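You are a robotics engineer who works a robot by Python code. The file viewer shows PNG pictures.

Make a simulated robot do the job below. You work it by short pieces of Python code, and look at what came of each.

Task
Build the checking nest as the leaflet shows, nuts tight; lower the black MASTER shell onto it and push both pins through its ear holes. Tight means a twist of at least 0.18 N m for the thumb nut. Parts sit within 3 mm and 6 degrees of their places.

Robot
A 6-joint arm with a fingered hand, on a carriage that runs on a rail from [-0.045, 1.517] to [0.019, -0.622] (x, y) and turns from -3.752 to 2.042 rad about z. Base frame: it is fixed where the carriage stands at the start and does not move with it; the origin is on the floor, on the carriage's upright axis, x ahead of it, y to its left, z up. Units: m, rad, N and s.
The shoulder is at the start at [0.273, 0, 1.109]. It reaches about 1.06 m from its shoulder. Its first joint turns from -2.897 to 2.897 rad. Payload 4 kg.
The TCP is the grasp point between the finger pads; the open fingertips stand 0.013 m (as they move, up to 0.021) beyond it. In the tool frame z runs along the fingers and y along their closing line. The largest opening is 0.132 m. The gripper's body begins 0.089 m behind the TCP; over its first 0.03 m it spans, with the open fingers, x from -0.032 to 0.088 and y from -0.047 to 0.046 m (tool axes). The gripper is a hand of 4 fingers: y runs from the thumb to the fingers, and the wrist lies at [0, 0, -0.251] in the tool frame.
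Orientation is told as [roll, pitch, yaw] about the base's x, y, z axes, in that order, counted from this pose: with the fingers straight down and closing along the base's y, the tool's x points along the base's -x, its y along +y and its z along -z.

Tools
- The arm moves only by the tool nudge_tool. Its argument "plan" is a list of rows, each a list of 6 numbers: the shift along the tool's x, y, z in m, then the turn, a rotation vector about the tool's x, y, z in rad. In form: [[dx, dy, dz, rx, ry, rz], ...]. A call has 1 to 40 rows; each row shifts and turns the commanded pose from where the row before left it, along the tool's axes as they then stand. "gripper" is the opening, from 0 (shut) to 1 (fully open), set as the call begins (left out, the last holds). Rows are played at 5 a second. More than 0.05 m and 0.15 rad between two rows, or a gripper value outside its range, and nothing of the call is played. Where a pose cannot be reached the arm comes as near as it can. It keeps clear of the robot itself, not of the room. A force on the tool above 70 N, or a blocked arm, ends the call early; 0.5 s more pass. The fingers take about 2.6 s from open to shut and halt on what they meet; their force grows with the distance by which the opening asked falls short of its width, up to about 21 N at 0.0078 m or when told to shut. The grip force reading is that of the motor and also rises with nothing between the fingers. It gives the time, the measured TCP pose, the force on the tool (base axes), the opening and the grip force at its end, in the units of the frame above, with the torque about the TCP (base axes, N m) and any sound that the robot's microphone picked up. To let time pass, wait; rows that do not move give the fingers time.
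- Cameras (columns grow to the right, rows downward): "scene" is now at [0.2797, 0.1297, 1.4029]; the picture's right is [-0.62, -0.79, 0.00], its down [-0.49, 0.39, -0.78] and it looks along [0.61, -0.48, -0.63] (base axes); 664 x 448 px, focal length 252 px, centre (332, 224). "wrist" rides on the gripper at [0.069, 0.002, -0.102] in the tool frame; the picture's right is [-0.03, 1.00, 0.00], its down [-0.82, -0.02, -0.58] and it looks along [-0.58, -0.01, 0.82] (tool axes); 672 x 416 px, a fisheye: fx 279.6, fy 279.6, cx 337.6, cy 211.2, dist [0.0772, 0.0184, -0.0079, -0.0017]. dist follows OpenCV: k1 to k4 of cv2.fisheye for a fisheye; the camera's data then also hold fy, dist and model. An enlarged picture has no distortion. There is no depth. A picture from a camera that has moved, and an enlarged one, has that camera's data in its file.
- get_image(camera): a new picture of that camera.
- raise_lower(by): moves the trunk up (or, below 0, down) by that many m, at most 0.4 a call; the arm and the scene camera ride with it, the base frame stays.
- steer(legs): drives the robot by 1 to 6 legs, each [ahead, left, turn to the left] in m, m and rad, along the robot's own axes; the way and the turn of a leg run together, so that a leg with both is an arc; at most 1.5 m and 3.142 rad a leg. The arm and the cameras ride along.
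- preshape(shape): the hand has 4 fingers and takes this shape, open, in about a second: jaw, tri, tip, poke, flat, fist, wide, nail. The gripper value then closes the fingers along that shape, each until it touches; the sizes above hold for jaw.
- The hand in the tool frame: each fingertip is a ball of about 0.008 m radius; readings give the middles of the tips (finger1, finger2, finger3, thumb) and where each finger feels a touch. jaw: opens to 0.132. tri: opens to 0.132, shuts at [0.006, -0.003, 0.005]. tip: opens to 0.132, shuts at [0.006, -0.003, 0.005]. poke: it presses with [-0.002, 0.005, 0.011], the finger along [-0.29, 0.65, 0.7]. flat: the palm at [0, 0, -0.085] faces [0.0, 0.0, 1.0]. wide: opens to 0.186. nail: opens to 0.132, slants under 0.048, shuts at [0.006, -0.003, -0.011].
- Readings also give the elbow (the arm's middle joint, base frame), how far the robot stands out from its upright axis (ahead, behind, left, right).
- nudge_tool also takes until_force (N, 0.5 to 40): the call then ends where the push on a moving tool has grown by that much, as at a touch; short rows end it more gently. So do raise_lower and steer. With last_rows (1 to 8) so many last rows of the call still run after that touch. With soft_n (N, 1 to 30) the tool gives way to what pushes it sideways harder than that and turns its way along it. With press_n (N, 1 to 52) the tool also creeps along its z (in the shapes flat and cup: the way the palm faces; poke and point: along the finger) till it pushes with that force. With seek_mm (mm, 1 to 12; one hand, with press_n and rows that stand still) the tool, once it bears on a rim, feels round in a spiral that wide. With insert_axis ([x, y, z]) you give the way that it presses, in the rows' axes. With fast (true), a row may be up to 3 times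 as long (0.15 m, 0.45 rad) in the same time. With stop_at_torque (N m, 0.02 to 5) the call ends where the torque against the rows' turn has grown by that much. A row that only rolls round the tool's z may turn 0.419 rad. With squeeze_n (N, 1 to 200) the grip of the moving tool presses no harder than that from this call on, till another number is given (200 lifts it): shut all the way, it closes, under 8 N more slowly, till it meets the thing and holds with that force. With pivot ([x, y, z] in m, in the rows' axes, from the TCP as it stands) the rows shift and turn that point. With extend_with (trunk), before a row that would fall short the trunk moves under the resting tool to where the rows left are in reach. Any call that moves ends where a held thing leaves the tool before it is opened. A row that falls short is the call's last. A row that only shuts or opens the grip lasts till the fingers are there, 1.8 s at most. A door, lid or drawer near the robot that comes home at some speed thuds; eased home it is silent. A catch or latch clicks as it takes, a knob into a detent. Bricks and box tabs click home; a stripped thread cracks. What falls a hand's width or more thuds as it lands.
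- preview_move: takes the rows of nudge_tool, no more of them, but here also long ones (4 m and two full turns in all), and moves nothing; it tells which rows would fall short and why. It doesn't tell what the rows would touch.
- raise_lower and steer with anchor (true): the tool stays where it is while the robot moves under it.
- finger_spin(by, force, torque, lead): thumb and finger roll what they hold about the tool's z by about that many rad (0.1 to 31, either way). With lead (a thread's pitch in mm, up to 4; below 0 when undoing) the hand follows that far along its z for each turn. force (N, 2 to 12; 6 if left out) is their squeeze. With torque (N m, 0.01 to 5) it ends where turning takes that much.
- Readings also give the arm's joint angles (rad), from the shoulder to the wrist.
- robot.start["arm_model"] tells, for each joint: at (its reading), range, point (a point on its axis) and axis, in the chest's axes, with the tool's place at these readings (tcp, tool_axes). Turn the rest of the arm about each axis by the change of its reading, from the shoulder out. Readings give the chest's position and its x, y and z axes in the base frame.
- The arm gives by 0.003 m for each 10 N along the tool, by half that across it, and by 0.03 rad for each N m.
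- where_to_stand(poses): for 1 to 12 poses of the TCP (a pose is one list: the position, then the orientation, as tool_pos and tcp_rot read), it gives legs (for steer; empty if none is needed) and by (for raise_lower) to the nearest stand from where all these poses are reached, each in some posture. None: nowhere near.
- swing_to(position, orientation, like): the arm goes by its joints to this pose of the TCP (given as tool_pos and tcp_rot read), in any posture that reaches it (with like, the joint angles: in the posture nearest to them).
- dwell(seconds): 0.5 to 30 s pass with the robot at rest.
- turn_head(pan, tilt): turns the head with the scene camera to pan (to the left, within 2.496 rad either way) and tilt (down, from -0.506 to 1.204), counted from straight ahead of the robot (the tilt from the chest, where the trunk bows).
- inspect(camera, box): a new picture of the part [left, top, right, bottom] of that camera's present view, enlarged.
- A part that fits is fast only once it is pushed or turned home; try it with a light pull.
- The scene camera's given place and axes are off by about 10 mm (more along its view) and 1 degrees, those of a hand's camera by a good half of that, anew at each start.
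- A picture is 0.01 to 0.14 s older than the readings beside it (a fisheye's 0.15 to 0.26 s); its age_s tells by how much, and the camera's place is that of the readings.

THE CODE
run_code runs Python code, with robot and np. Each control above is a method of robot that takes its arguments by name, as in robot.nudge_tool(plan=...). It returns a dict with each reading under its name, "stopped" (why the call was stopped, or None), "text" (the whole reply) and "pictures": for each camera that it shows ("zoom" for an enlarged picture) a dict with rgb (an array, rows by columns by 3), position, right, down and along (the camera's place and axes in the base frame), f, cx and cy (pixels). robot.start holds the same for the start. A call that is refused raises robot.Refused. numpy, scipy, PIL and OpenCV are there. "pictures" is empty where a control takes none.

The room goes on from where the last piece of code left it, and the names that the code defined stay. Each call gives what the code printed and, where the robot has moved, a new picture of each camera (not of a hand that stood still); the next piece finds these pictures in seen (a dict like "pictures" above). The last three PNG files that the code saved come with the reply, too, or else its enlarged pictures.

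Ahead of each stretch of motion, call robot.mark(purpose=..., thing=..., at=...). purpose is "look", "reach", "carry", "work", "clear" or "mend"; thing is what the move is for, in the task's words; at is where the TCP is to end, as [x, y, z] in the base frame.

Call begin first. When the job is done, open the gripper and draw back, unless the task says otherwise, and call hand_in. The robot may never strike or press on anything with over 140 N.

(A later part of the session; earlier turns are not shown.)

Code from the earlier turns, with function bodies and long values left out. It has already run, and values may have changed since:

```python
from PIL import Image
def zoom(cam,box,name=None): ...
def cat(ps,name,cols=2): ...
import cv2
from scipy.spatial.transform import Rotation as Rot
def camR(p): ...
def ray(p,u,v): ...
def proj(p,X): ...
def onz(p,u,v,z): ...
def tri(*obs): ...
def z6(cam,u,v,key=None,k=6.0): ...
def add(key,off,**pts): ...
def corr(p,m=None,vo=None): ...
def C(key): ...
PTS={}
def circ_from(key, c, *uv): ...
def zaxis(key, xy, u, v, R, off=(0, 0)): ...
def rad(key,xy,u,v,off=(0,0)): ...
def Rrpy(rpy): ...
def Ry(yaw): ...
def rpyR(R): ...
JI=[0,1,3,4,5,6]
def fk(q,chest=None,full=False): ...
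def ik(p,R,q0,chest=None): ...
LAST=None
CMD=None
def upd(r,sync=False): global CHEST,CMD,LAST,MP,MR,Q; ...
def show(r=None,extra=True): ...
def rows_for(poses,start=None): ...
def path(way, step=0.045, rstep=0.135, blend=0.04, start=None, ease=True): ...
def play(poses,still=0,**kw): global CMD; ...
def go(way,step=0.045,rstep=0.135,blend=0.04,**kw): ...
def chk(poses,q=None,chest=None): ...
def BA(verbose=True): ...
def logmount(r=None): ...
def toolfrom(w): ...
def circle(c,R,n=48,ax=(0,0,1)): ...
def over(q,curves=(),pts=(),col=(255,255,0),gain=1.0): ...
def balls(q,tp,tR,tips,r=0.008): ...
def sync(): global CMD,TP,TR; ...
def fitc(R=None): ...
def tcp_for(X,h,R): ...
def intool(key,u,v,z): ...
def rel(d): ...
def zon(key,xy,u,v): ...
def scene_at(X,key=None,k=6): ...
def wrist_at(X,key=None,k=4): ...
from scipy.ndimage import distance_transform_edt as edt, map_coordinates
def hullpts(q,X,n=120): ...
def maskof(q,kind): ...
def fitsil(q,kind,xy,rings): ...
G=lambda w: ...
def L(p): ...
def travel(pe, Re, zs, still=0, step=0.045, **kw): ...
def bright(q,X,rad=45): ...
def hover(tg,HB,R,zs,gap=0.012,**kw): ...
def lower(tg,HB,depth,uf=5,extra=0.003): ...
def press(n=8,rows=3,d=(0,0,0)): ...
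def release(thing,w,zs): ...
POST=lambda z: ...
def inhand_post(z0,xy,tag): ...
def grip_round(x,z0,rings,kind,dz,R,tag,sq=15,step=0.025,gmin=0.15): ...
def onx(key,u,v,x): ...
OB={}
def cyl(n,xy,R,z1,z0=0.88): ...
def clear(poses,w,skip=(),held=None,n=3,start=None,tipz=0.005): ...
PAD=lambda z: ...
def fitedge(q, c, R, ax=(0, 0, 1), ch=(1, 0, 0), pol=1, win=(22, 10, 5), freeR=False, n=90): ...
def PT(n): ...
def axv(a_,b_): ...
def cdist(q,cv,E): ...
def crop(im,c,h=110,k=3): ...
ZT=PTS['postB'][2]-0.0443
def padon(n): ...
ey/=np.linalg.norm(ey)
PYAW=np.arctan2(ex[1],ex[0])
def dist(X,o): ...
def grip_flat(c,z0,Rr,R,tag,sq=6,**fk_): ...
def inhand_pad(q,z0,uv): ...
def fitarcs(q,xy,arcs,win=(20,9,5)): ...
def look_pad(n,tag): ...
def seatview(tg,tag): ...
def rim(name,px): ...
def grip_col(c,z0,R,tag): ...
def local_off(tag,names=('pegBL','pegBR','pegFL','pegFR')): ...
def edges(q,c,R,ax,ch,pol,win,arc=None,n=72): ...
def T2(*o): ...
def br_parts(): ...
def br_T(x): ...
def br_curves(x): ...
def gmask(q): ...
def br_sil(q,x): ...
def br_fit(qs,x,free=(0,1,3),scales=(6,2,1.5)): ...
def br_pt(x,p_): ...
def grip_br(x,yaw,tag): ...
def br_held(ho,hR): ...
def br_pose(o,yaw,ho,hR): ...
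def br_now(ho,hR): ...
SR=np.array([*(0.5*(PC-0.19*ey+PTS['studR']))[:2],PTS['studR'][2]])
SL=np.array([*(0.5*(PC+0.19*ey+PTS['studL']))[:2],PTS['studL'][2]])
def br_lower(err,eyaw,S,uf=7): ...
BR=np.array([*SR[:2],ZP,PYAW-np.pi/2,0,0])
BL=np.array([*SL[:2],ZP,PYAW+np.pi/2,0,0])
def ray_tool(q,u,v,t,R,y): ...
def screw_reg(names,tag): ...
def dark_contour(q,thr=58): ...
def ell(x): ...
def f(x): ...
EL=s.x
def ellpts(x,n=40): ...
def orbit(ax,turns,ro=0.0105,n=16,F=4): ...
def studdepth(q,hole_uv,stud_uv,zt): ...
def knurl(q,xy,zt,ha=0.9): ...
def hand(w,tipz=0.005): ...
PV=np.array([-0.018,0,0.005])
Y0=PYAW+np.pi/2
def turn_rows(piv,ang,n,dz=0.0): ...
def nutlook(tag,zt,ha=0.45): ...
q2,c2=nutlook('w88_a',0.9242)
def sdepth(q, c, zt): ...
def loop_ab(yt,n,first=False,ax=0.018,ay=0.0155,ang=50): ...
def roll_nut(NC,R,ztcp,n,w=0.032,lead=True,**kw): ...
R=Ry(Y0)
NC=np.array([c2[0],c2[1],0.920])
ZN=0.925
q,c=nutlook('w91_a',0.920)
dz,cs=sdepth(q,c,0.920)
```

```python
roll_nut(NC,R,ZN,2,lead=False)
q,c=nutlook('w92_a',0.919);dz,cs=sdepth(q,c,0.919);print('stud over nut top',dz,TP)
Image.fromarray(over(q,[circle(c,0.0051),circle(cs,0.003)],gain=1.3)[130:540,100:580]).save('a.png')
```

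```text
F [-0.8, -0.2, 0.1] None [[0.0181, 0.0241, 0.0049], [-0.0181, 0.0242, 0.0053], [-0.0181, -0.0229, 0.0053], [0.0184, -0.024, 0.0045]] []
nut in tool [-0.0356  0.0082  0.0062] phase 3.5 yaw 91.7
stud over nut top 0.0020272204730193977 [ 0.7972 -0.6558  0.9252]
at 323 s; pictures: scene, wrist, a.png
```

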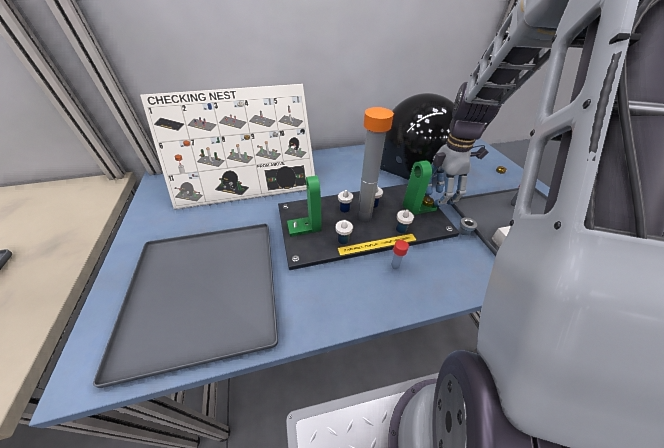

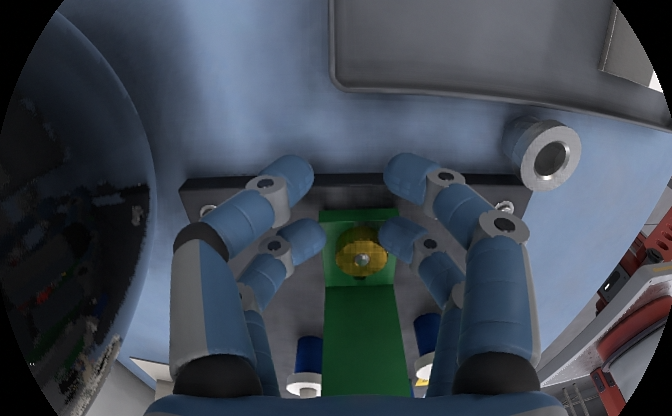

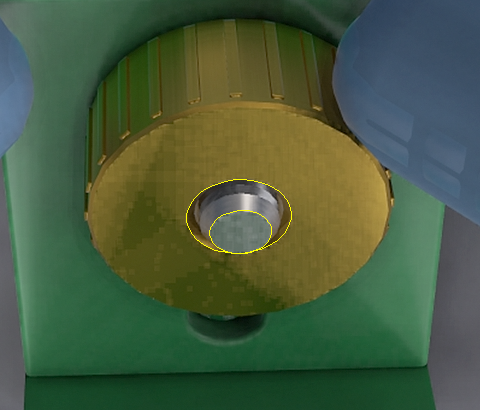

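```python
def axis_torque():
    T_=np.array(LAST['fingertips']);r_=TR@((T_[1]+T_[2])/2);F=np.array(LAST.get('mean force',LAST['contact_force']));return LAST['torque'][2]-(r_[0]*F[1]-r_[1]*F[0])
def to_pinch(NC,dy0,dy1,ztcp,w=0.036):
    n=max(3,int(np.ceil(abs(dy1-dy0)/0.12)));ps=[]
    a0=TR.T@(np.array([NC[0],NC[1],TP[2]])-TP)-PV;a0[2]=0
    if abs(a0[0])>0.005: ps.append((np.array([*(NC-TR@(PV+[a0[0]*0.9,0,0]))[:2],ztcp]),TR.copy()))
    for i in range(1,n+1):
        Rk=Ry(YA+dy0+(dy1-dy0)*i/n);ps.append((np.array([*(NC-Rk@(PV+[a0[0]*0.9*(1-i/n),0,0]))[:2],ztcp]),Rk))
    play(ps,gripper=G(w));sync()
YA=Y0
to_pinch(NC,0,0.42,0.925);q,c=nutlook('w93_a',0.9192)
play([],still=5,gripper=0);sync();show()
q,c=nutlook('w94_a',0.9192)
T_=np.array(LAST['fingertips']);piv=TP+TR@((T_[1]+T_[2])/2)
play(turn_rows(piv,-0.68,14),stop_at_torque=0.28);sync();show();print('axis torque',axis_torque())
q,c=nutlook('w95_a',0.9192)
Image.fromarray(over(q,gain=1.3)[130:540,100:580]).save('a.png')
```

```text
nut in tool [-0.0186  0.0011  0.0065] phase 5.6 yaw 115.6
t 327.9 pos [0.7982, -0.6357, 0.9264] rot [0.0, 0.0, 2.018] F [2.9, -0.3, -0.3] T [-0.04, -0.02, 0.02] w 0.005 ff 21.5 stop: None
    mean force: [0.77, -0.25, -0.36]
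    fingertips: [[0.0178, 0.0061, 0.0053], [-0.0182, 0.0202, 0.0037], [-0.018, -0.0189, 0.0053], [0.0182, -0.0038, 0.0044]]
    touch: [-, [-0.0199, 0.0158, 0.0043], [-0.0183, -0.014, 0.0045], -]
    joint angles: [0.44, 0.59, 0.0, 1.784, -0.003, 0.77, 2.251]
    joints allow a turn about the tool's z of: [0.698, -5.236]
nut in tool [-0.0197  0.0016  0.0066] phase 5.1 yaw 115.6
t 331.1 pos [0.7849, -0.6383, 0.9254] rot [-0.001, 0.002, 1.343] F [-0.4, 0.4, -0.6] T [-0.01, 0.01, 0.15] w 0.0049 ff 20.9 stop: None
    fingertips: [[0.0178, 0.0061, 0.0053], [-0.0182, 0.0202, 0.0037], [-0.018, -0.0189, 0.0053], [0.0182, -0.0038, 0.0044]]
    touch: [-, [-0.0178, 0.0149, 0.0041], [-0.0189, -0.013, 0.0045], -]
    joint angles: [0.454, 0.571, 0.0, 1.82, -0.002, 0.749, 2.913]
    joints allow a turn about the tool's z of: [0.0, -5.934]
axis torque 0.14150800019003673
nut in tool [-0.0191  0.0011  0.0067] phase 9.9 yaw 76.9
at 331 s; pictures: scene, wrist, a.png
```

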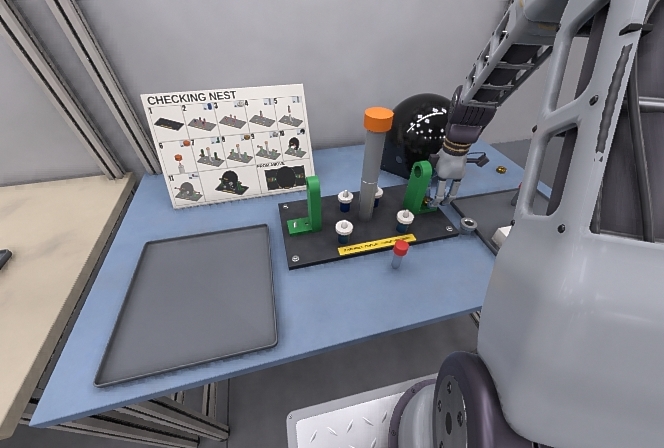

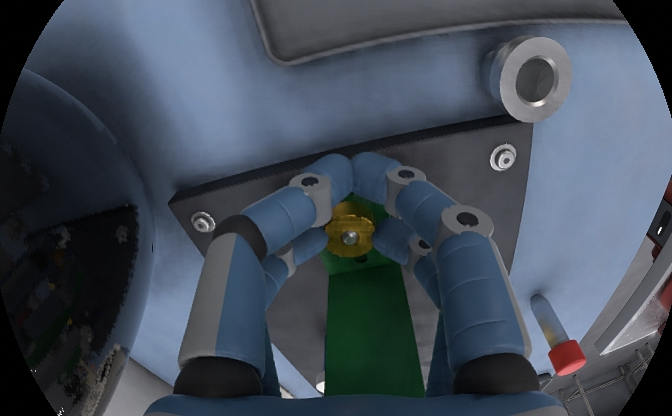

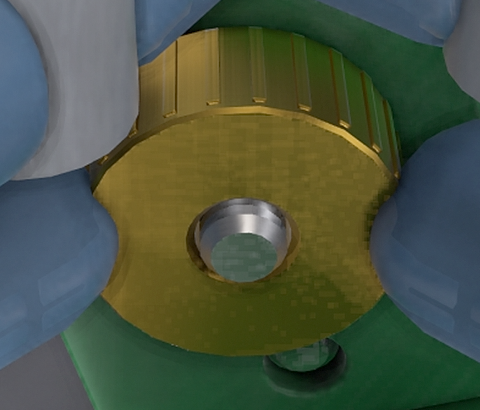

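```python
def regrip(dy,ztcp):
    play([],still=1,gripper=G(0.036));sync();dy0=(rpyR(TR)[2]-YA+np.pi)%(2*np.pi)-np.pi
    to_pinch(NC,dy0,dy,ztcp);play([],still=4,gripper=0);sync();print('regrip F',LAST['contact_force'],LAST['finger_force'],LAST.get('touch'),TP)
def stroke(ang,tag,zt,stop):
    T_=np.array(LAST['fingertips']);piv=TP+TR@((T_[1]+T_[2])/2)
    play(turn_rows(piv,ang,max(1,int(round(abs(ang)/0.05)))),stop_at_torque=stop);sync();print('T',LAST['torque'],'F',LAST['contact_force'],'axis torque',round(axis_torque(),3),LAST['stopped'],[l for l in LAST['text'].split('\n') if 'sound' in l or 'hear' in l]);return nutlook(tag,zt)
regrip(0.42,0.924);q,c=nutlook('w96_a',0.9192)
q,c=stroke(-0.20,'w97_a',0.9192,0.30)
```

```text
regrip F [-1.2, -0.6, -1.0] 21.1 [None, [-0.018, 0.0128, 0.0046], [-0.0187, -0.0162, 0.0041], None] [ 0.7953 -0.6364  0.9252]
nut in tool [-0.0195 -0.0005  0.006 ] phase 14.5 yaw 115.5
T [-0.02, 0.0, 0.23] F [-1.2, 1.3, -1.4] axis torque 0.214 None []
nut in tool [-0.0191 -0.0003  0.005 ] phase 9.4 yaw 104.5
at 341 s; pictures: scene, wrist, 733_zoom.png, 737_zoom.png
```

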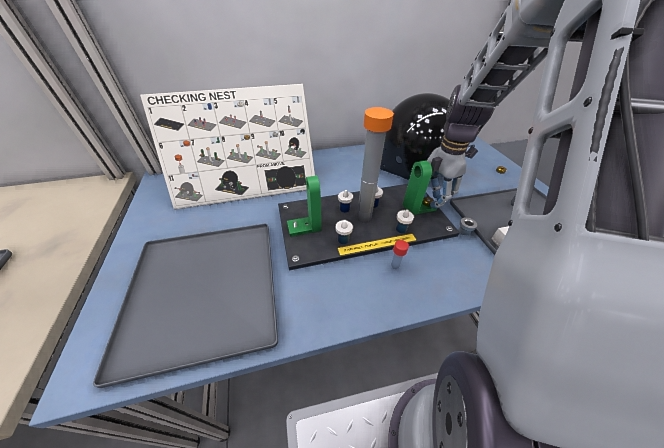

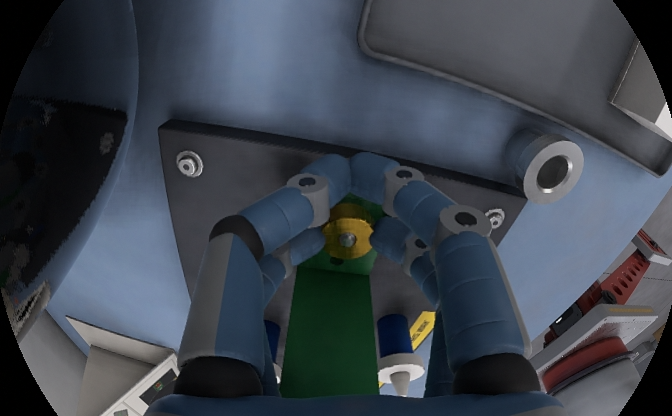

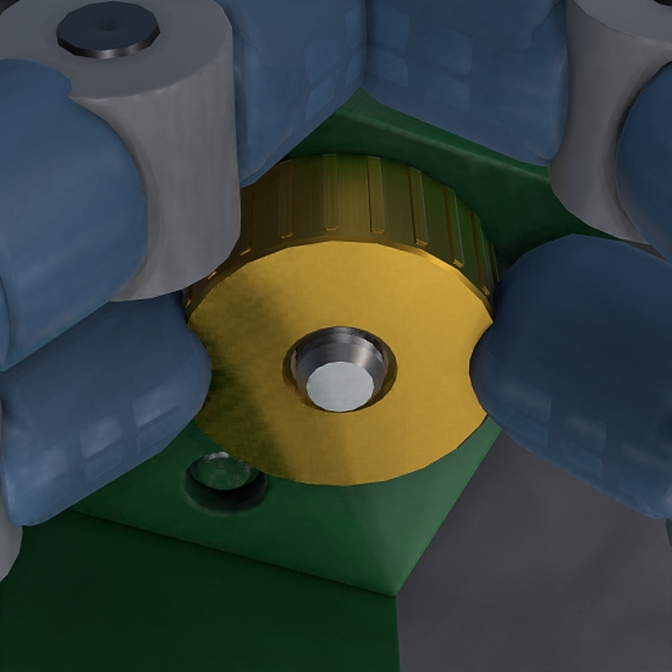

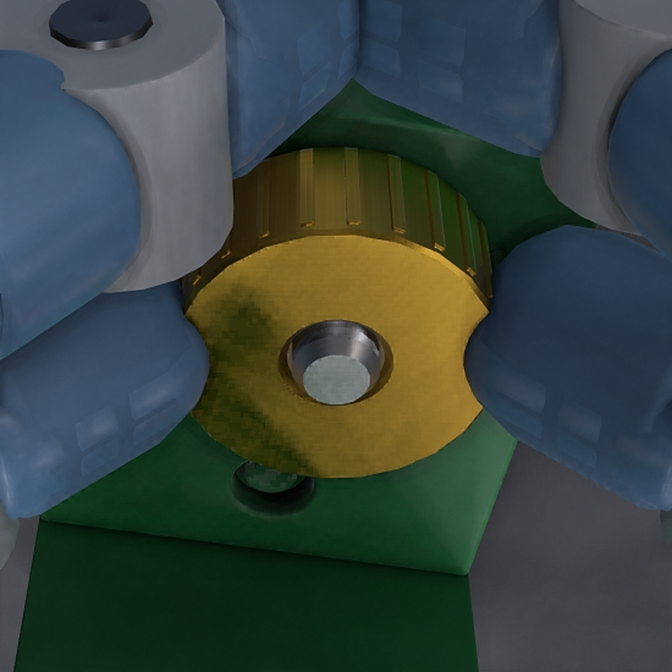

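```python
def zsave(q): Image.fromarray(over(q,gain=1.2)[130:500,130:550]).save('a.png')
q,c=stroke(-0.20,'w98_a',0.9192,0.12);zsave(q)
```

```text
T [-0.02, 0.0, 0.3] F [-0.5, 1.3, -1.0] axis torque 0.292 None []
nut in tool [-0.0198 -0.0001  0.005 ] phase 1.3 yaw 93.2
at 345 s; pictures: scene, wrist, a.png
```

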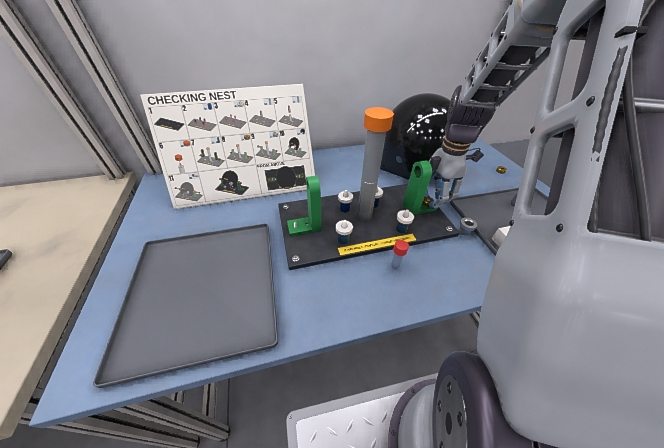

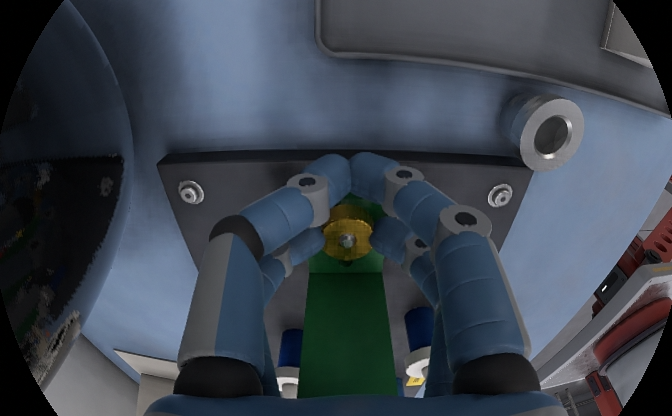

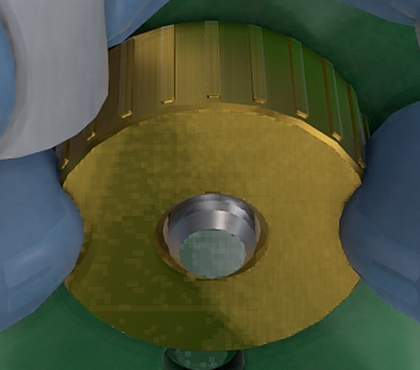

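```python
def chest_at(y,z): 
    xc=0.012+(-0.393-y)*0.03;return (np.array([xc+0.320-(0.55-np.sqrt(0.55**2-(z-0.89)**2)),y,z]),CHEST[1])
def Rside(s,roll=0.0):
    # tool z along the pin's way: s=+1 right bracket (pushing toward +y), s=-1 left; camera up
    z=s*ey;x=np.array([0,0,1.]);Rm=np.stack([x,np.cross(z,x),z],1);return Rm@Rot.from_rotvec([0,0,roll]).as_matrix()
HOLE={1:br_pt(BR,[-0.04,0,0.1277]),-1:br_pt(BL,[-0.04,0,0.1277])};print(HOLE)
def ikall(p_,R,ch):
    out=[];a_=-np.arctan2(p_[1]-ch[0][1],p_[0]-ch[0][0])
    for j5 in(-1.5,0,1.5):
        for j6 in(-1.3,1.3):
            for j7 in(-2,0,2):
                q,e=ik(p_,R,[a_,0.4,0,1.6,j5,j6,j7],ch)
                if e<0.001 and q[1]>-0.8 and not any(np.allclose(q,o,atol=0.05) for o in out): out.append(q)
    return [o[JI].round(2).tolist() for o in out]
for y,z in[(-0.60,1.09),(-0.55,1.19),(-0.43,1.19),(-0.30,1.19)]:
    ch=chest_at(y,z);print('carriage',y,z,ch[0])
    print('  nut2',ikall(np.array([0.924,-0.978,0.895]),Ry(-2.4),ch)[:1],'shell',ikall(np.array([1.005,-0.683,1.045]),Ry(-2.66),ch)[:1])
    for s_ in(1,-1): print('  side',s_,ikall(HOLE[s_]-s_*ey*0.01,Rside(s_),ch),'out',ikall(HOLE[s_]-s_*ey*0.10,Rside(s_),ch))
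```

```text
{1: array([ 0.7879, -0.5781,  1.023 ]), -1: array([ 0.7792, -0.2784,  1.023 ])}
carriage -0.6 1.09 [ 0.3006 -0.6     1.09  ]
  nut2 [[0.55, 1.0, 1.06, 0.0, 1.09, 0.28]] shell [[0.12, 0.81, 1.01, 0.0, 1.32, 0.97]]
  side 1 [[0.45, 0.85, 1.83, -2.01, -1.78, 1.99], [0.45, 0.85, 1.83, 1.14, 1.78, -1.15]] out [[0.59, 0.91, 1.66, -2.11, -1.89, 2.05], [0.59, 0.91, 1.66, 1.04, 1.89, -1.09]]
  side -1 [] out []
carriage -0.55 1.19 [ 0.2477 -0.55    1.19  ]
  nut2 [[0.57, 1.46, 0.36, 0.0, 1.33, 0.27]] shell [[0.18, 1.09, 0.73, 0.0, 1.32, 0.92]]
  side 1 [[0.49, 1.14, 1.5, -2.03, -1.81, 2.02], [0.49, 1.14, 1.5, 1.11, 1.81, -1.12]] out [[0.61, 1.21, 1.29, -2.1, -1.93, 2.11], [0.61, 1.21, 1.29, 1.04, 1.93, -1.03]]
  side -1 [] out []
carriage -0.43 1.19 [ 0.2441 -0.43    1.19  ]
  nut2 [] shell []
  side 1 [[0.64, 1.25, 1.2, -2.11, -1.98, 2.15], [0.64, 1.25, 1.2, 1.03, 1.98, -0.99]] out []
  side -1 [[-0.66, 1.22, 1.28, -1.04, 1.94, -2.12], [-0.66, 1.22, 1.28, 2.1, -1.94, 1.03]] out []
carriage -0.3 1.19 [ 0.2402 -0.3     1.19  ]
  nut2 [] shell []
  side 1 [] out []
  side -1 [[-0.49, 1.11, 1.57, -1.15, 1.77, -1.99], [-0.48, 1.11, 1.57, 1.99, -1.77, 1.15]] out [[-0.61, 1.18, 1.38, -1.07, 1.88, -2.07], [-0.61, 1.18, 1.38, 2.08, -1.88, 1.07]]
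at 345 s; pictures: none, as the robot has not moved
```

```python
release('thumb nut 1',0.036,1.03);cyl('nutR',SR,0.015,0.9215)
def pathyaw(way,y0,**kw):
    # way: (position, yaw) with unwrapped yaws; splits large turns so that they go the way asked
    W=[];p0=CMD[0]
    for p_,y_ in way:
        n=max(1,int(np.ceil(abs(y_-y0)/1.2)))
        W+=[(p0+(np.array(p_)-p0)*i/n,Ry(y0+(y_-y0)*i/n)) for i in range(1,n+1)];p0=np.array(p_);y0=y_
    return path(W,**kw)
ya=rpyR(TR)[2]-2*np.pi
ps=pathyaw([(TP+[0,-0.012,0.025],ya),(TP+[-0.02,-0.06,0.07],ya),([0.72,-0.72,1.03],ya+0.9)],ya,blend=0.015);chk(ps);cl=clear(ps[1:],0.036,skip=('nutR',));print(cl);assert cl[0][1]>0.008
print(clear([(ps[-1][0]+[0.006*t,-0.207*t,0],ps[-1][1]) for t in np.linspace(0,1,8)],0.036))
play(ps)
pn=np.array([0.9238,-0.9787,ZT+0.012])
robot.mark(purpose='reach',thing='thumb nut 2',at=L([pn[0],pn[1],ZT+0.015]))
upd(robot.steer(legs=[[0.006,-0.207,0]]));show(extra=False);sync();print(LAST['chest position'],LAST['robot x, y, heading'])
yn=-2.5;ps=pathyaw([([0.88,-0.97,1.0],yn-0.2),([pn[0],pn[1],0.965],yn),([pn[0],pn[1],ZT+0.055],yn)],ya+0.9,blend=0.02);chk(ps);cl=clear(ps,0.036);print(cl);assert cl[0][1]>0.01
play(ps);sync();R=Ry(yn)
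q=wrist_at(pn,'w99_a',k=3);c,Rr,g=fitedge(q,pn,0.0148,freeR=True,win=(35,12,4));print(c,Rr,g,TP)
Image.fromarray(over(q,[circle(c,Rr)])[100:548]).save('a.png')
```

```text
n 10 worst 0.0 qmin [ 0.4806  0.4082  1.7138 -0.0002  0.8079  1.5433] qmax [0.6565 0.5577 1.7761 0.0001 0.9667 2.6193]
[('shell', 0.034), ('studR', 0.053), ('brR_foot', 0.059)]
[('pin2', 0.049), ('brR', 0.086), ('block', 0.1)]
t 350.5 pos [0.7274, -0.9162, 1.031] rot [-0.004, -0.003, 2.521] F [0.4, 0.2, -0.1] T [0.03, 0.02, 0.0] w 0.0363 ff 0.1 stop: None
[0.3, -0.5943, 1.0886] [0.0221, -0.5957, 0.0]
n 11 worst 0.0 qmin [0.5525 0.4332 0.9971 0.0001 0.9793 0.377 ] qmax [0.6403 0.9651 1.7299 0.0057 1.2001 1.4739]
[('pin2', 0.04), ('trayR', 0.071), ('shell', 0.116)]
[ 0.9219 -0.9803  0.8915] 0.014756366495274103 0.9222222222222223 [ 0.9204 -0.9795  0.9326]
at 354 s; pictures: scene, wrist, a.png
```

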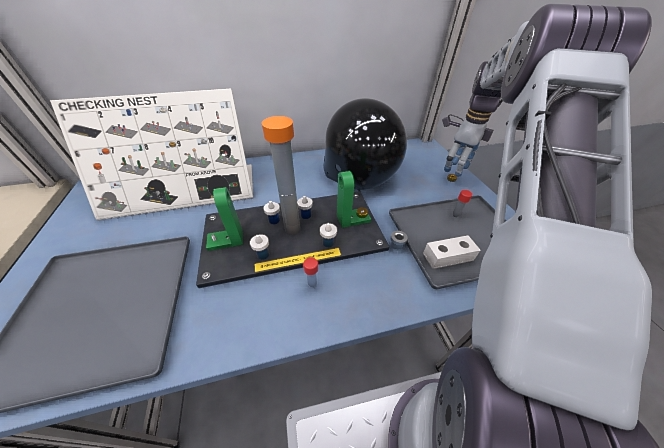

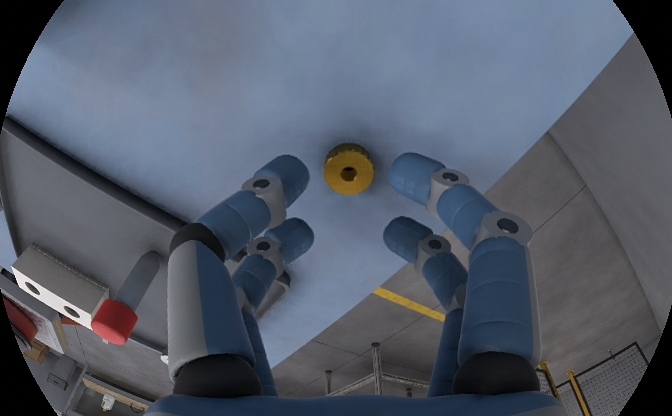

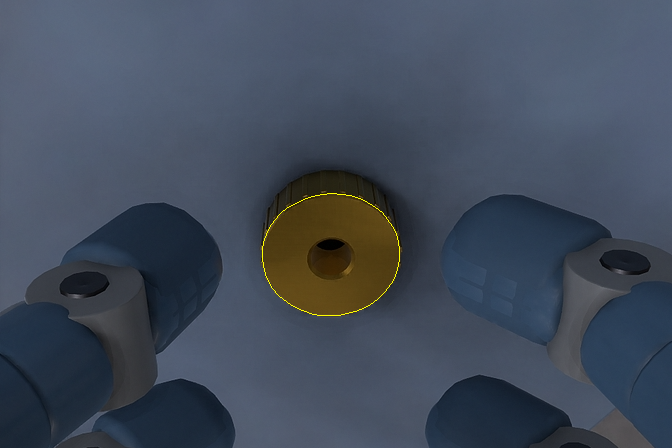

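```python
scene_at(EL[:3],'s99_a',k=4);scene_at(PTS['bush1'],'s99_b',k=6);scene_at(PTS['pin1']-[0,0,0.04],'s99_c',k=6);scene_at(PTS['pin2']-[0,0,0.04],'s99_d',k=6)
c2=grip_flat(c,ZT,0.0148,R,'w100',sq=7,win=(20,8,4))
q=wrist_at(c2,'w101_a',k=6);c3,Rr,g=fitedge(q,c2,0.0051,pol=0,win=(30,10,5));HT=intool('w101_a',*proj(q,c3)[0],0.0025);HB=HT+[0,0,0.012];print(HT,g)
assert g>0.5 and np.linalg.norm(HT[:2])<0.005
def armclear(poses,chest=None,q=None):
    q=Q if q is None else q;out={}
    for p_,R_ in poses:
        q,e=ik(p_,R_,q,chest);pts=fk(q,chest,True)[2];X=np.array([pts[4]+(pts[5]-pts[4])*t for t in np.linspace(0,1,8)])
        for k,o in OB.items(): out[k]=min(out.get(k,9),float(dist(X,o).min()-0.07))
        out['table']=min(out.get('table',9),float(X[:,2].min()-0.07-ZT))
    return [(k,round(v,3)) for k,v in sorted(out.items(),key=lambda t:t[1])[:3]]
YA=PYAW-np.pi/2;R=Ry(YA);tg=SL.copy();pe=tcp_for(tg+[0,0,0.013],HB,R)
robot.mark(purpose='carry',thing='thumb nut 2',at=L(tcp_for(tg,HB,R)))
ps=pathyaw([([TP[0]-0.005,TP[1],0.985],yn),([0.76,-0.85,1.03],-2.1),([0.63,-0.62,1.03],-1.6),([0.625,-0.36,1.02],YA),([0.72,-0.20,0.995],YA),(pe+[0,0.025,0.03],YA),(pe+[0,0.003,0.01],YA),(pe,YA)],yn,blend=0.02);chk(ps);cl=clear(ps[1:],0.006,skip=('studL',));print(cl,armclear(ps));assert cl[0][1]>0.004
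play(ps);sync();print('hover err',TP+TR@HB-tg,LAST['stopped'],LAST['grip_width'],LAST['contact_force'],LAST['joint angles'])
d=screw_reg(('screwFL','screwBL'),'w102')
q=wrist_at(TP+TR@np.array([0,0,0.03]),'w102_a',k=4);c3,Rr,g=fitedge(q,TP+TR@HT,0.0051,pol=0,win=(15,8,4));print(TR.T@(c3-TP),g)
Image.fromarray(over(q,br_curves(BL+[*d,0,0,0])[:2]+[circle(c3,0.0051),circle(SL+d-[0,0,0.0145],0.004)],[tg+d],gain=1.3)[80:560]).save('a.png')
```

```text
before closing: in tool [-0.0021 -0.0006  0.0039] fit 0.99 tcp z 0.0159 F [-0.4, 0.3, 0.8] True
w 0.0032 ff 7.5 F [-0.1, -0.2, 4.4] touch [[0.0128, 0.0006, 0.0031], [-0.0155, 0.0046, 0.0062], [-0.0139, -0.0111, 0.0059], [0.013, -0.0017, 0.003]] (array([-0.001 , -0.0021]), np.float64(0.01184364493677063), np.float64(0.0036499999999999996)) tcp z 0.0135
[-0.0016 -0.0015  0.0025] 0.9555555555555556
n 26 worst 0.0 qmin [-0.7454 -0.0155  0.9993 -0.0026  0.7892 -0.0691] qmax [0.5554 0.9823 2.361  0.     1.2056 0.7166]
[('brL', 0.01), ('brL_foot', 0.028), ('pin2', 0.039)] [('column_cap', 0.085), ('brL', 0.089), ('column', 0.096)]
hover err [0.0015 0.0021 0.0143] None 0.0026 [-0.9, -0.1, -1.1] [-0.641, 0.63, 0.0, 1.625, 0.005, 0.881, 0.607]
screwFL [0.0019 0.0016] 0.97
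screwBL [0.0009 0.0012] 0.97
plate offset [ 0.0014  0.0011 -0.0008] [ 0.   1.4 -0.  -1.4]
[-0.0018 -0.0015  0.0025] 0.8222222222222222
at 365 s; pictures: scene, wrist, a.png
```

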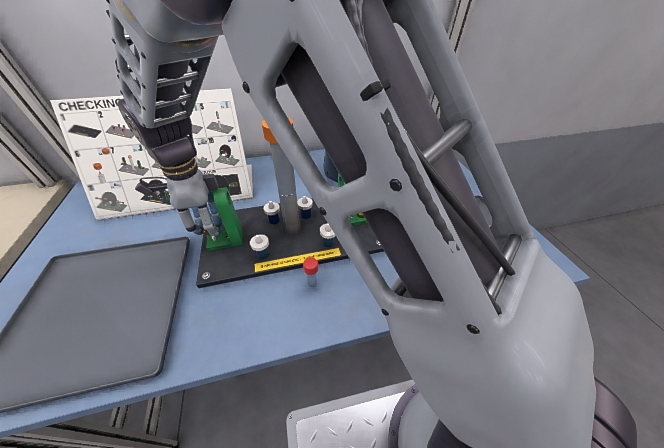

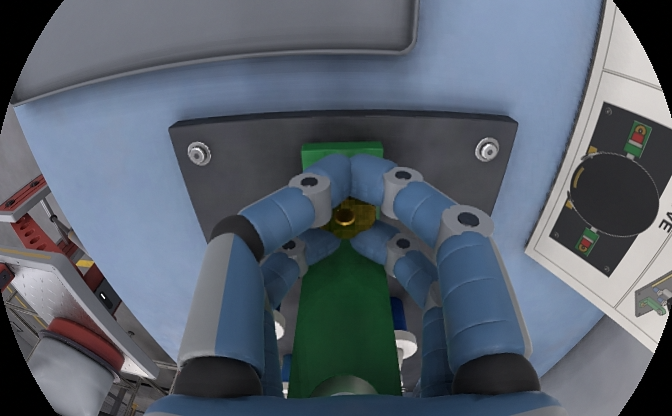

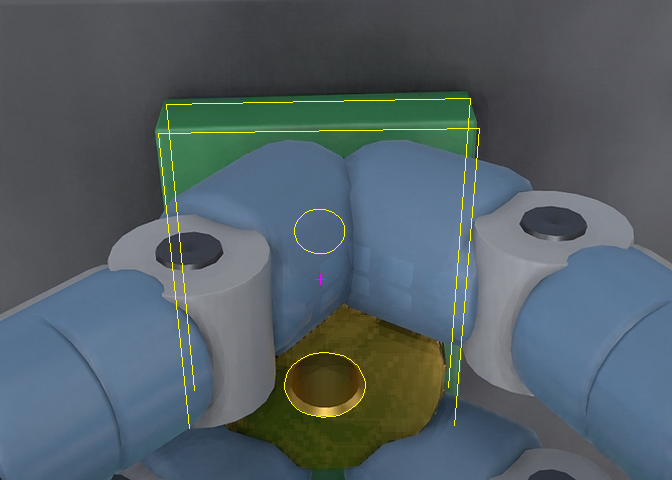

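```python
HT=TR.T@(c3-TP);HB=HT+[0,0,0.012];tg2=SL+d+[0,0.0002,0]
robot.mark(purpose='work',thing='thumb nut 2',at=L(tcp_for(tg2-[0,0,0.014],HB,R)))
e=lower(tg2,HB,0.009,uf=3,extra=0.003)
q=wrist_at(TP+TR@HT,'w103_a',k=6);Image.fromarray(over(q,gain=1.5)[130:540,100:580]).save('a.png')
```

```text
lowered: foot vs peg top [ 0.0009 -0.0011 -0.0003] F [1.0, -0.6, -0.3] T [-0.02, -0.04, 0.0] stop True []
at 367 s; pictures: scene, wrist, a.png
```

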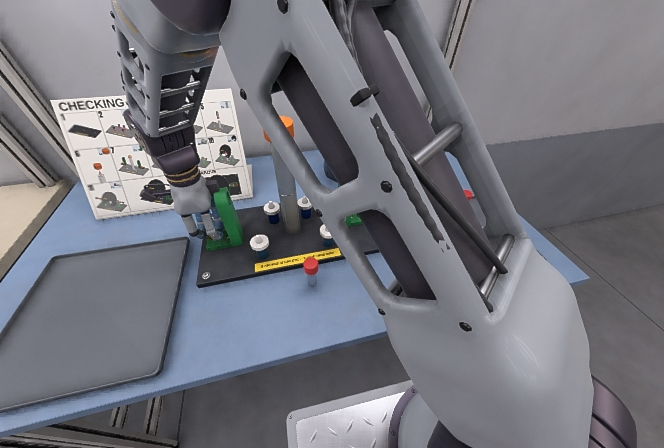

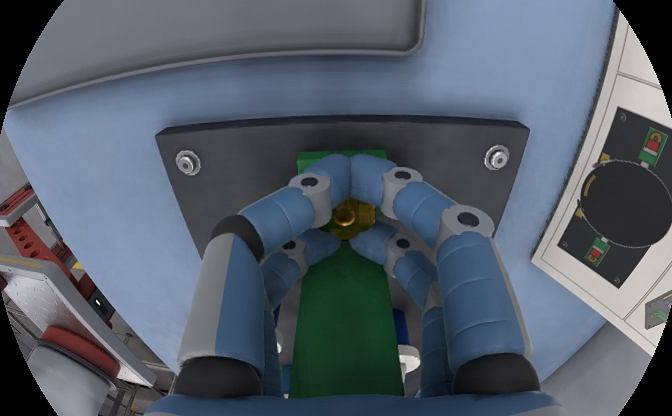

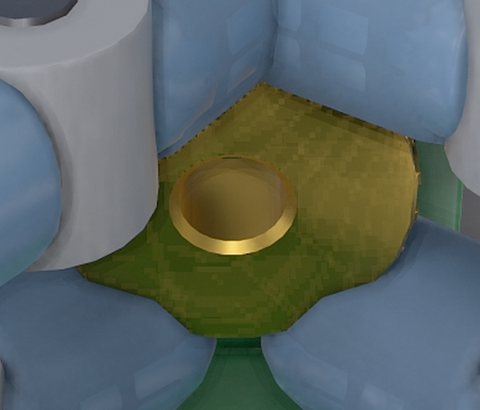

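```python
d=screw_reg(('screwFL','screwBL'),'w103');q=C('w103_a');c3,Rr,g=fitedge(q,TP+TR@HT,0.0051,pol=0,win=(15,8,4));HT=TR.T@(c3-TP);HB=HT+[0.0007,0,0.012];e=TP+TR@HB-SL-d;print(HT,e)
p0=TP.copy();play([rel([-e[0],-e[1],0])],still=5,press_n=3);sync();print(TP-p0,TP+TR@HB-SL-d,LAST['contact_force'])
q=wrist_at(TP+TR@HT,'w104_a',k=6);Image.fromarray(over(q,gain=1.5)[130:540,100:580]).save('a.png')
```

```text
screwFL [0.0022 0.0007] 0.99
screwBL [0.0004 0.0008] 0.99
plate offset [ 0.0014  0.0001 -0.0014] [-0.  -0.5  0.   0.5]
[-0.002  -0.0016  0.0025] [0.0007 0.0005 0.0003]
[-0.0016 -0.0009 -0.0066] [-0.0009 -0.0005 -0.0063] [0.1, 0.1, -0.6]
at 368 s; pictures: scene, wrist, a.png
```

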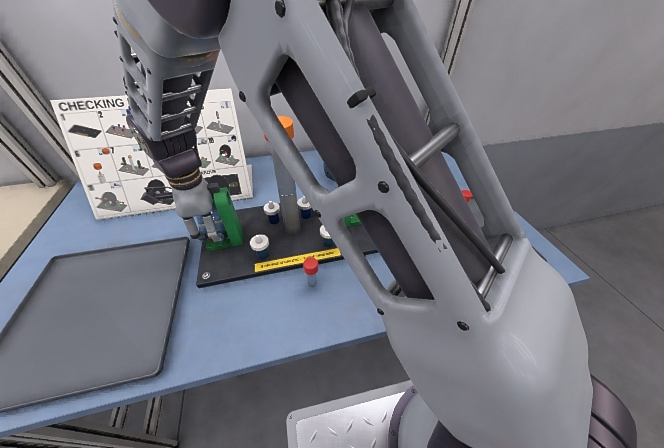

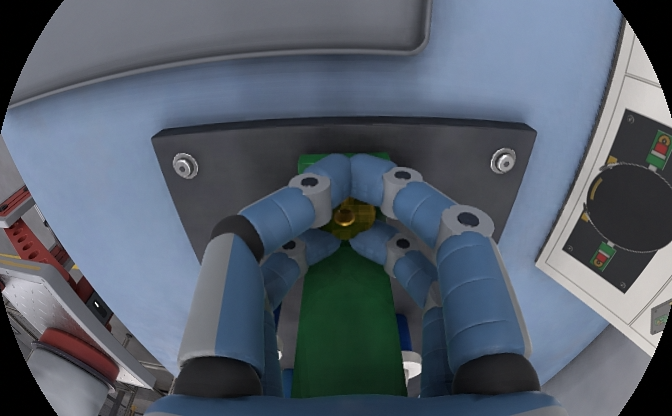

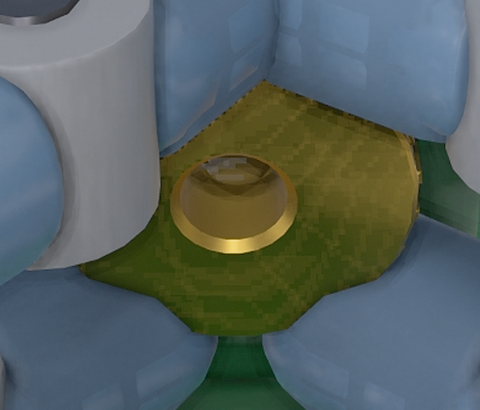

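```python
sync();X=TP+TR@HT;print('nut top',X,'stud',SL)
q=wrist_at(X,None,k=5);s=scene_at(X,None,k=4)
cat([q,s],'a.png')
```

```text
nut top [ 0.7785 -0.2395  0.9257] stud [ 0.778  -0.2384  0.9213]
at 368 s; pictures: a.png
```

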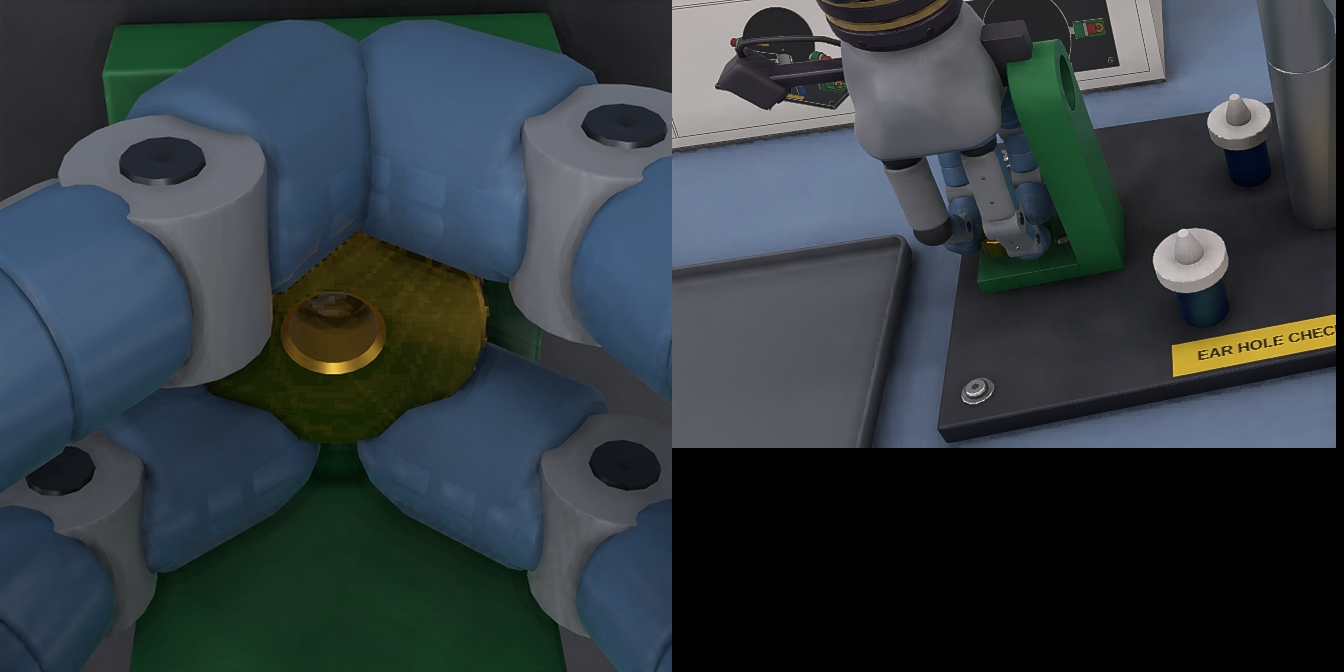

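```python
robot.mark(purpose='work',thing='thumb nut 2',at=L([TP[0],TP[1],0.9245]))
play([rel([0,0,-0.002]),rel([0,0,-0.004])],until_force=3);sync();show(extra=False)
X=TP+TR@HT;NC=X.copy();print(X)
q,c=nutlook('w114_a',X[2]);print(c,sdepth(q,c,X[2]))
Image.fromarray(over(q,[circle(c,0.0051),circle(c,0.0148)])).save('a.png')
```

```text
t 369.6 pos [0.7791, -0.2389, 0.9258] rot [0.002, 0.004, -1.539] F [1.1, -0.9, -2.4] T [-0.07, 0.0, 0.01] w 0.0029 ff 6.8 stop: stopped in row 2: the force on the tool changed by as much as was asked; the commanded pose now lies on the row's line, as far along as the tool got
[ 0.7783 -0.2396  0.923 ]
nut in tool [-0.002  -0.0016  0.0025] phase 2.9 yaw -88.4
[ 0.7782 -0.2395  0.923 ] (np.float64(-0.0032543089656207336), array([ 0.7782, -0.2393,  0.92  ]))
at 370 s; pictures: scene, wrist, a.png
```

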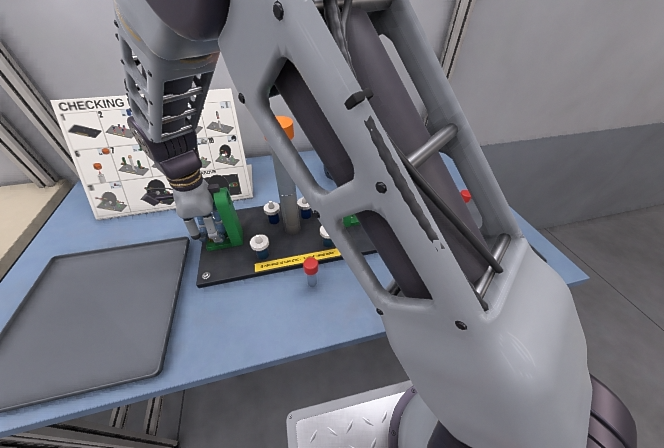

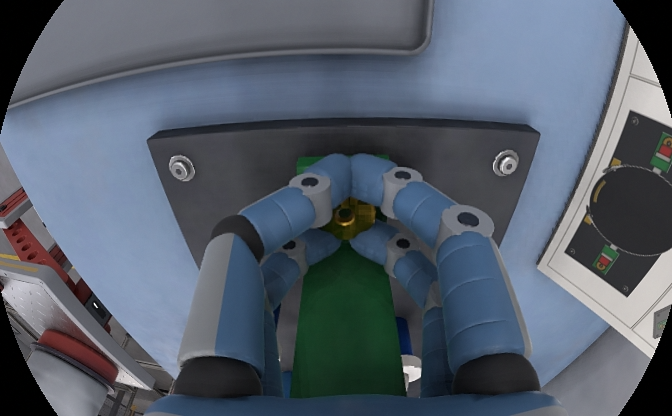

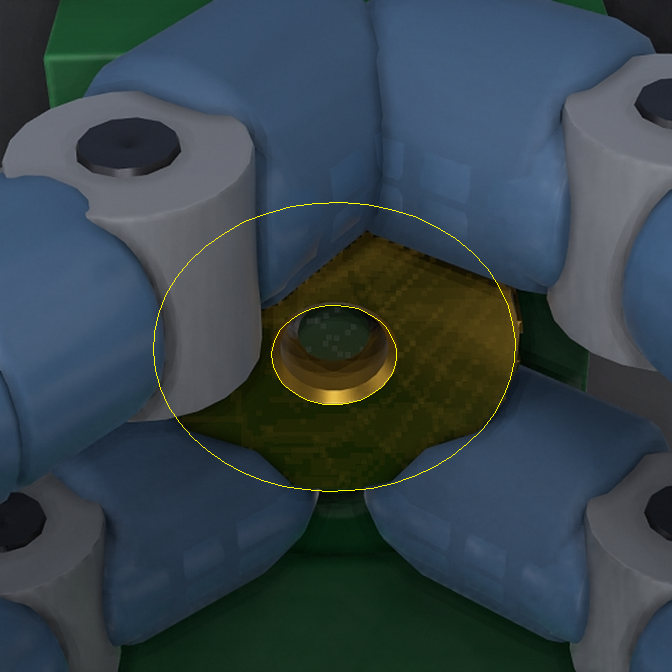

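```python
NC=np.array([0.7782,-0.2394,0.923])
robot.mark(purpose='work',thing='thumb nut 2',at=L([TP[0],TP[1],0.925]))
play(turn_rows(NC,-0.18,3,dz=-0.0005),stop_at_torque=0.15);sync();show(extra=False)
def roll2(NC,n,ztcp=0.925,w=0.032,i0=7,i1=None):
    R=Ry(YA);ab=loop_ab(w/2+0.008,n+1);ab=ab[i0:(16*n+7 if i1 is None else i1)]
    ps=[(np.array([*(NC-R@(PV+[a_,b_,0]))[:2],ztcp]),R) for a_,b_ in ab]
    play(ps);sync();print('F',LAST['contact_force'],LAST['stopped'],LAST['fingertips'],[l for l in LAST['text'].split('\n') if 'sound' in l or 'hear' in l])
play([],still=1,gripper=G(0.032),squeeze_n=200);sync()
R=Ry(YA);play([(np.array([*(NC-R@(PV+[0.0175,-0.002,0]))[:2],0.9255]),Ry(YA-0.08))]);
q,c=nutlook('w115_a',0.923);print(c,sdepth(q,c,0.923));show(extra=False)
Image.fromarray(over(q,[circle(c,0.0051),circle(c,0.0148)])).save('a.png')
```

```text
t 370.7 pos [0.7795, -0.2392, 0.9256] rot [0.001, 0.004, -1.722] F [-1.3, -3.5, -0.7] T [-0.05, 0.03, 0.07] w 0.0029 ff 7.0 stop: None
nut in tool [-0.0026 -0.0015  0.0008] phase 0.7 yaw -98.7
[ 0.7786 -0.2402  0.923 ] (np.float64(-0.0033384176672074384), array([ 0.7787, -0.2399,  0.92  ]))
t 373.1 pos [0.7789, -0.2393, 0.9257] rot [0.001, -0.004, -1.619] F [-0.5, 0.3, 0.0] T [0.0, -0.01, 0.01] w 0.0325 ff 0.1 stop: None
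at 373 s; pictures: scene, wrist, a.png
```

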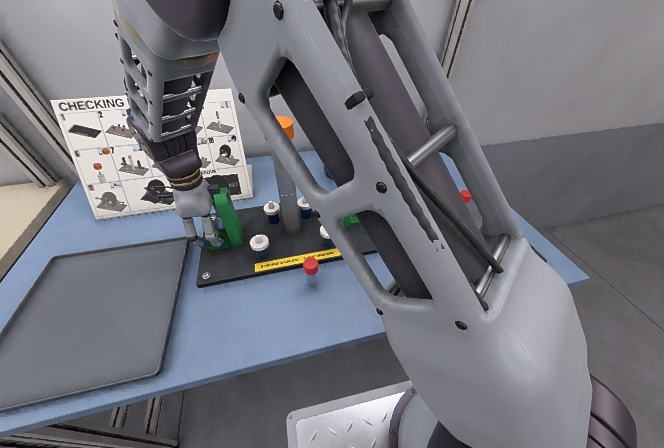

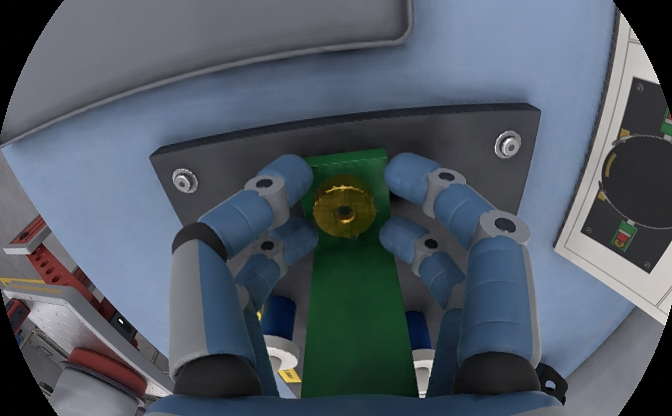

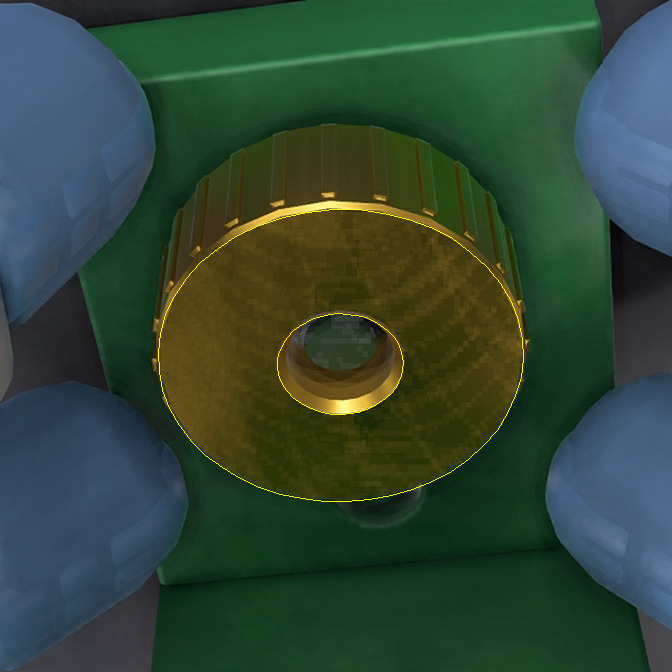

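```python
sync();NC=np.array([0.7785,-0.2399,0.923])
roll2(NC,3)
q,c=nutlook('w116_a',0.9215);print(c,sdepth(q,c,0.9215));show(extra=False)
Image.fromarray(over(q,[circle(c,0.0051),circle(c,0.0148)])).save('a.png')
```

```text
F [0.4, -0.8, 0.0] None [[0.0181, 0.0231, 0.0053], [-0.0183, 0.0182, 0.0041], [-0.0183, -0.0233, 0.0047], [0.0184, -0.0239, 0.005]] []
nut in tool [0.0006 0.0073 0.0047] phase 14.1 yaw -88.3
[ 0.778  -0.2388  0.9215] (np.float64(-0.0015694136615933552), array([ 0.7781, -0.2391,  0.9195]))
t 383.7 pos [0.7711, -0.2404, 0.9273] rot [0.002, 0.001, -1.54] F [0.4, -0.8, 0.0] T [0.02, -0.02, 0.04] w 0.032 ff 0.0 stop: None
at 384 s; pictures: scene, wrist, a.png
```

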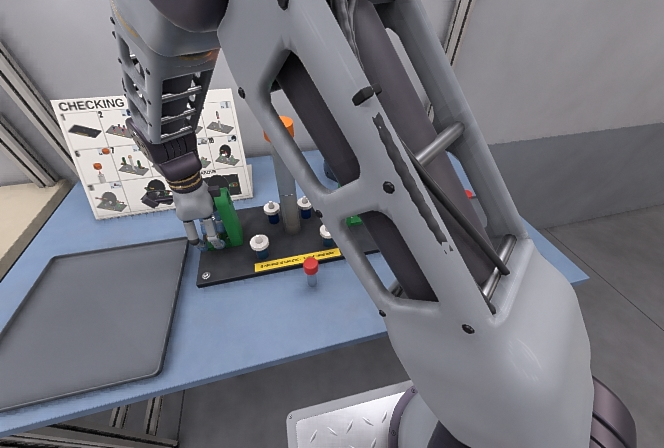

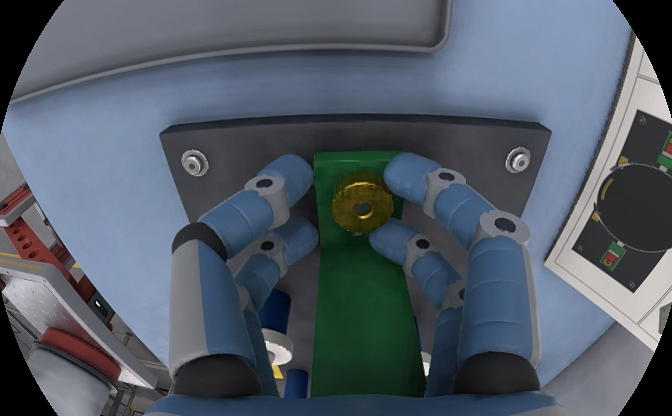

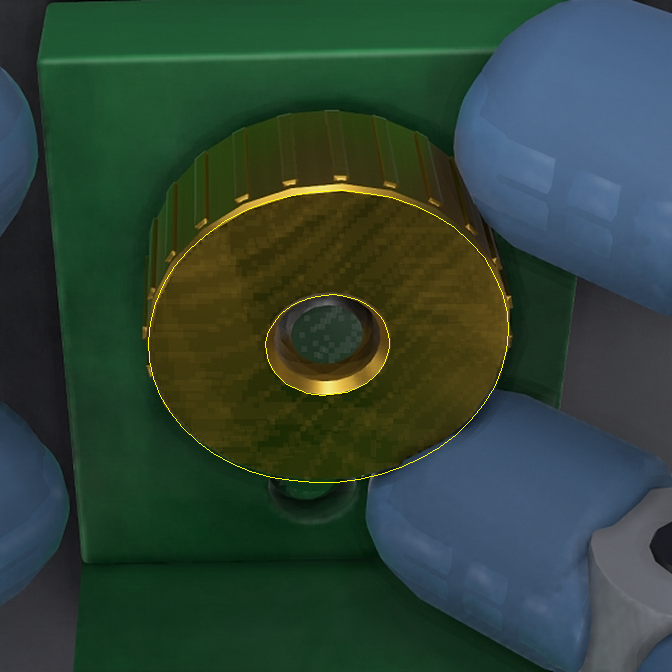

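```python
NC=np.array([0.7782,-0.2393,0.9215])
roll2(NC,6,ztcp=0.9247)
q,c=nutlook('w117_a',0.918);print(c,sdepth(q,c,0.918));show(extra=False);print(TP)
Image.fromarray(over(q,[circle(c,0.0051),circle(c,0.0148)])).save('a.png')
```

```text
F [0.9, -0.3, -0.5] None [[0.0181, 0.0231, 0.0053], [-0.0182, 0.0177, 0.004], [-0.0182, -0.0238, 0.0053], [0.0184, -0.0239, 0.005]] []
nut in tool [-0.0007  0.0089  0.0071] phase 5.7 yaw -88.3
[ 0.7792 -0.2403  0.918 ] (np.float64(0.0015992692148408816), array([ 0.7795, -0.2407,  0.919 ]))
t 404.5 pos [0.7684, -0.2401, 0.9257] rot [-0.003, 0.003, -1.54] F [0.9, -0.3, -0.5] T [-0.01, 0.02, 0.01] w 0.032 ff 0.1 stop: None
[ 0.7703 -0.2399  0.9252]
at 405 s; pictures: scene, wrist, a.png
```

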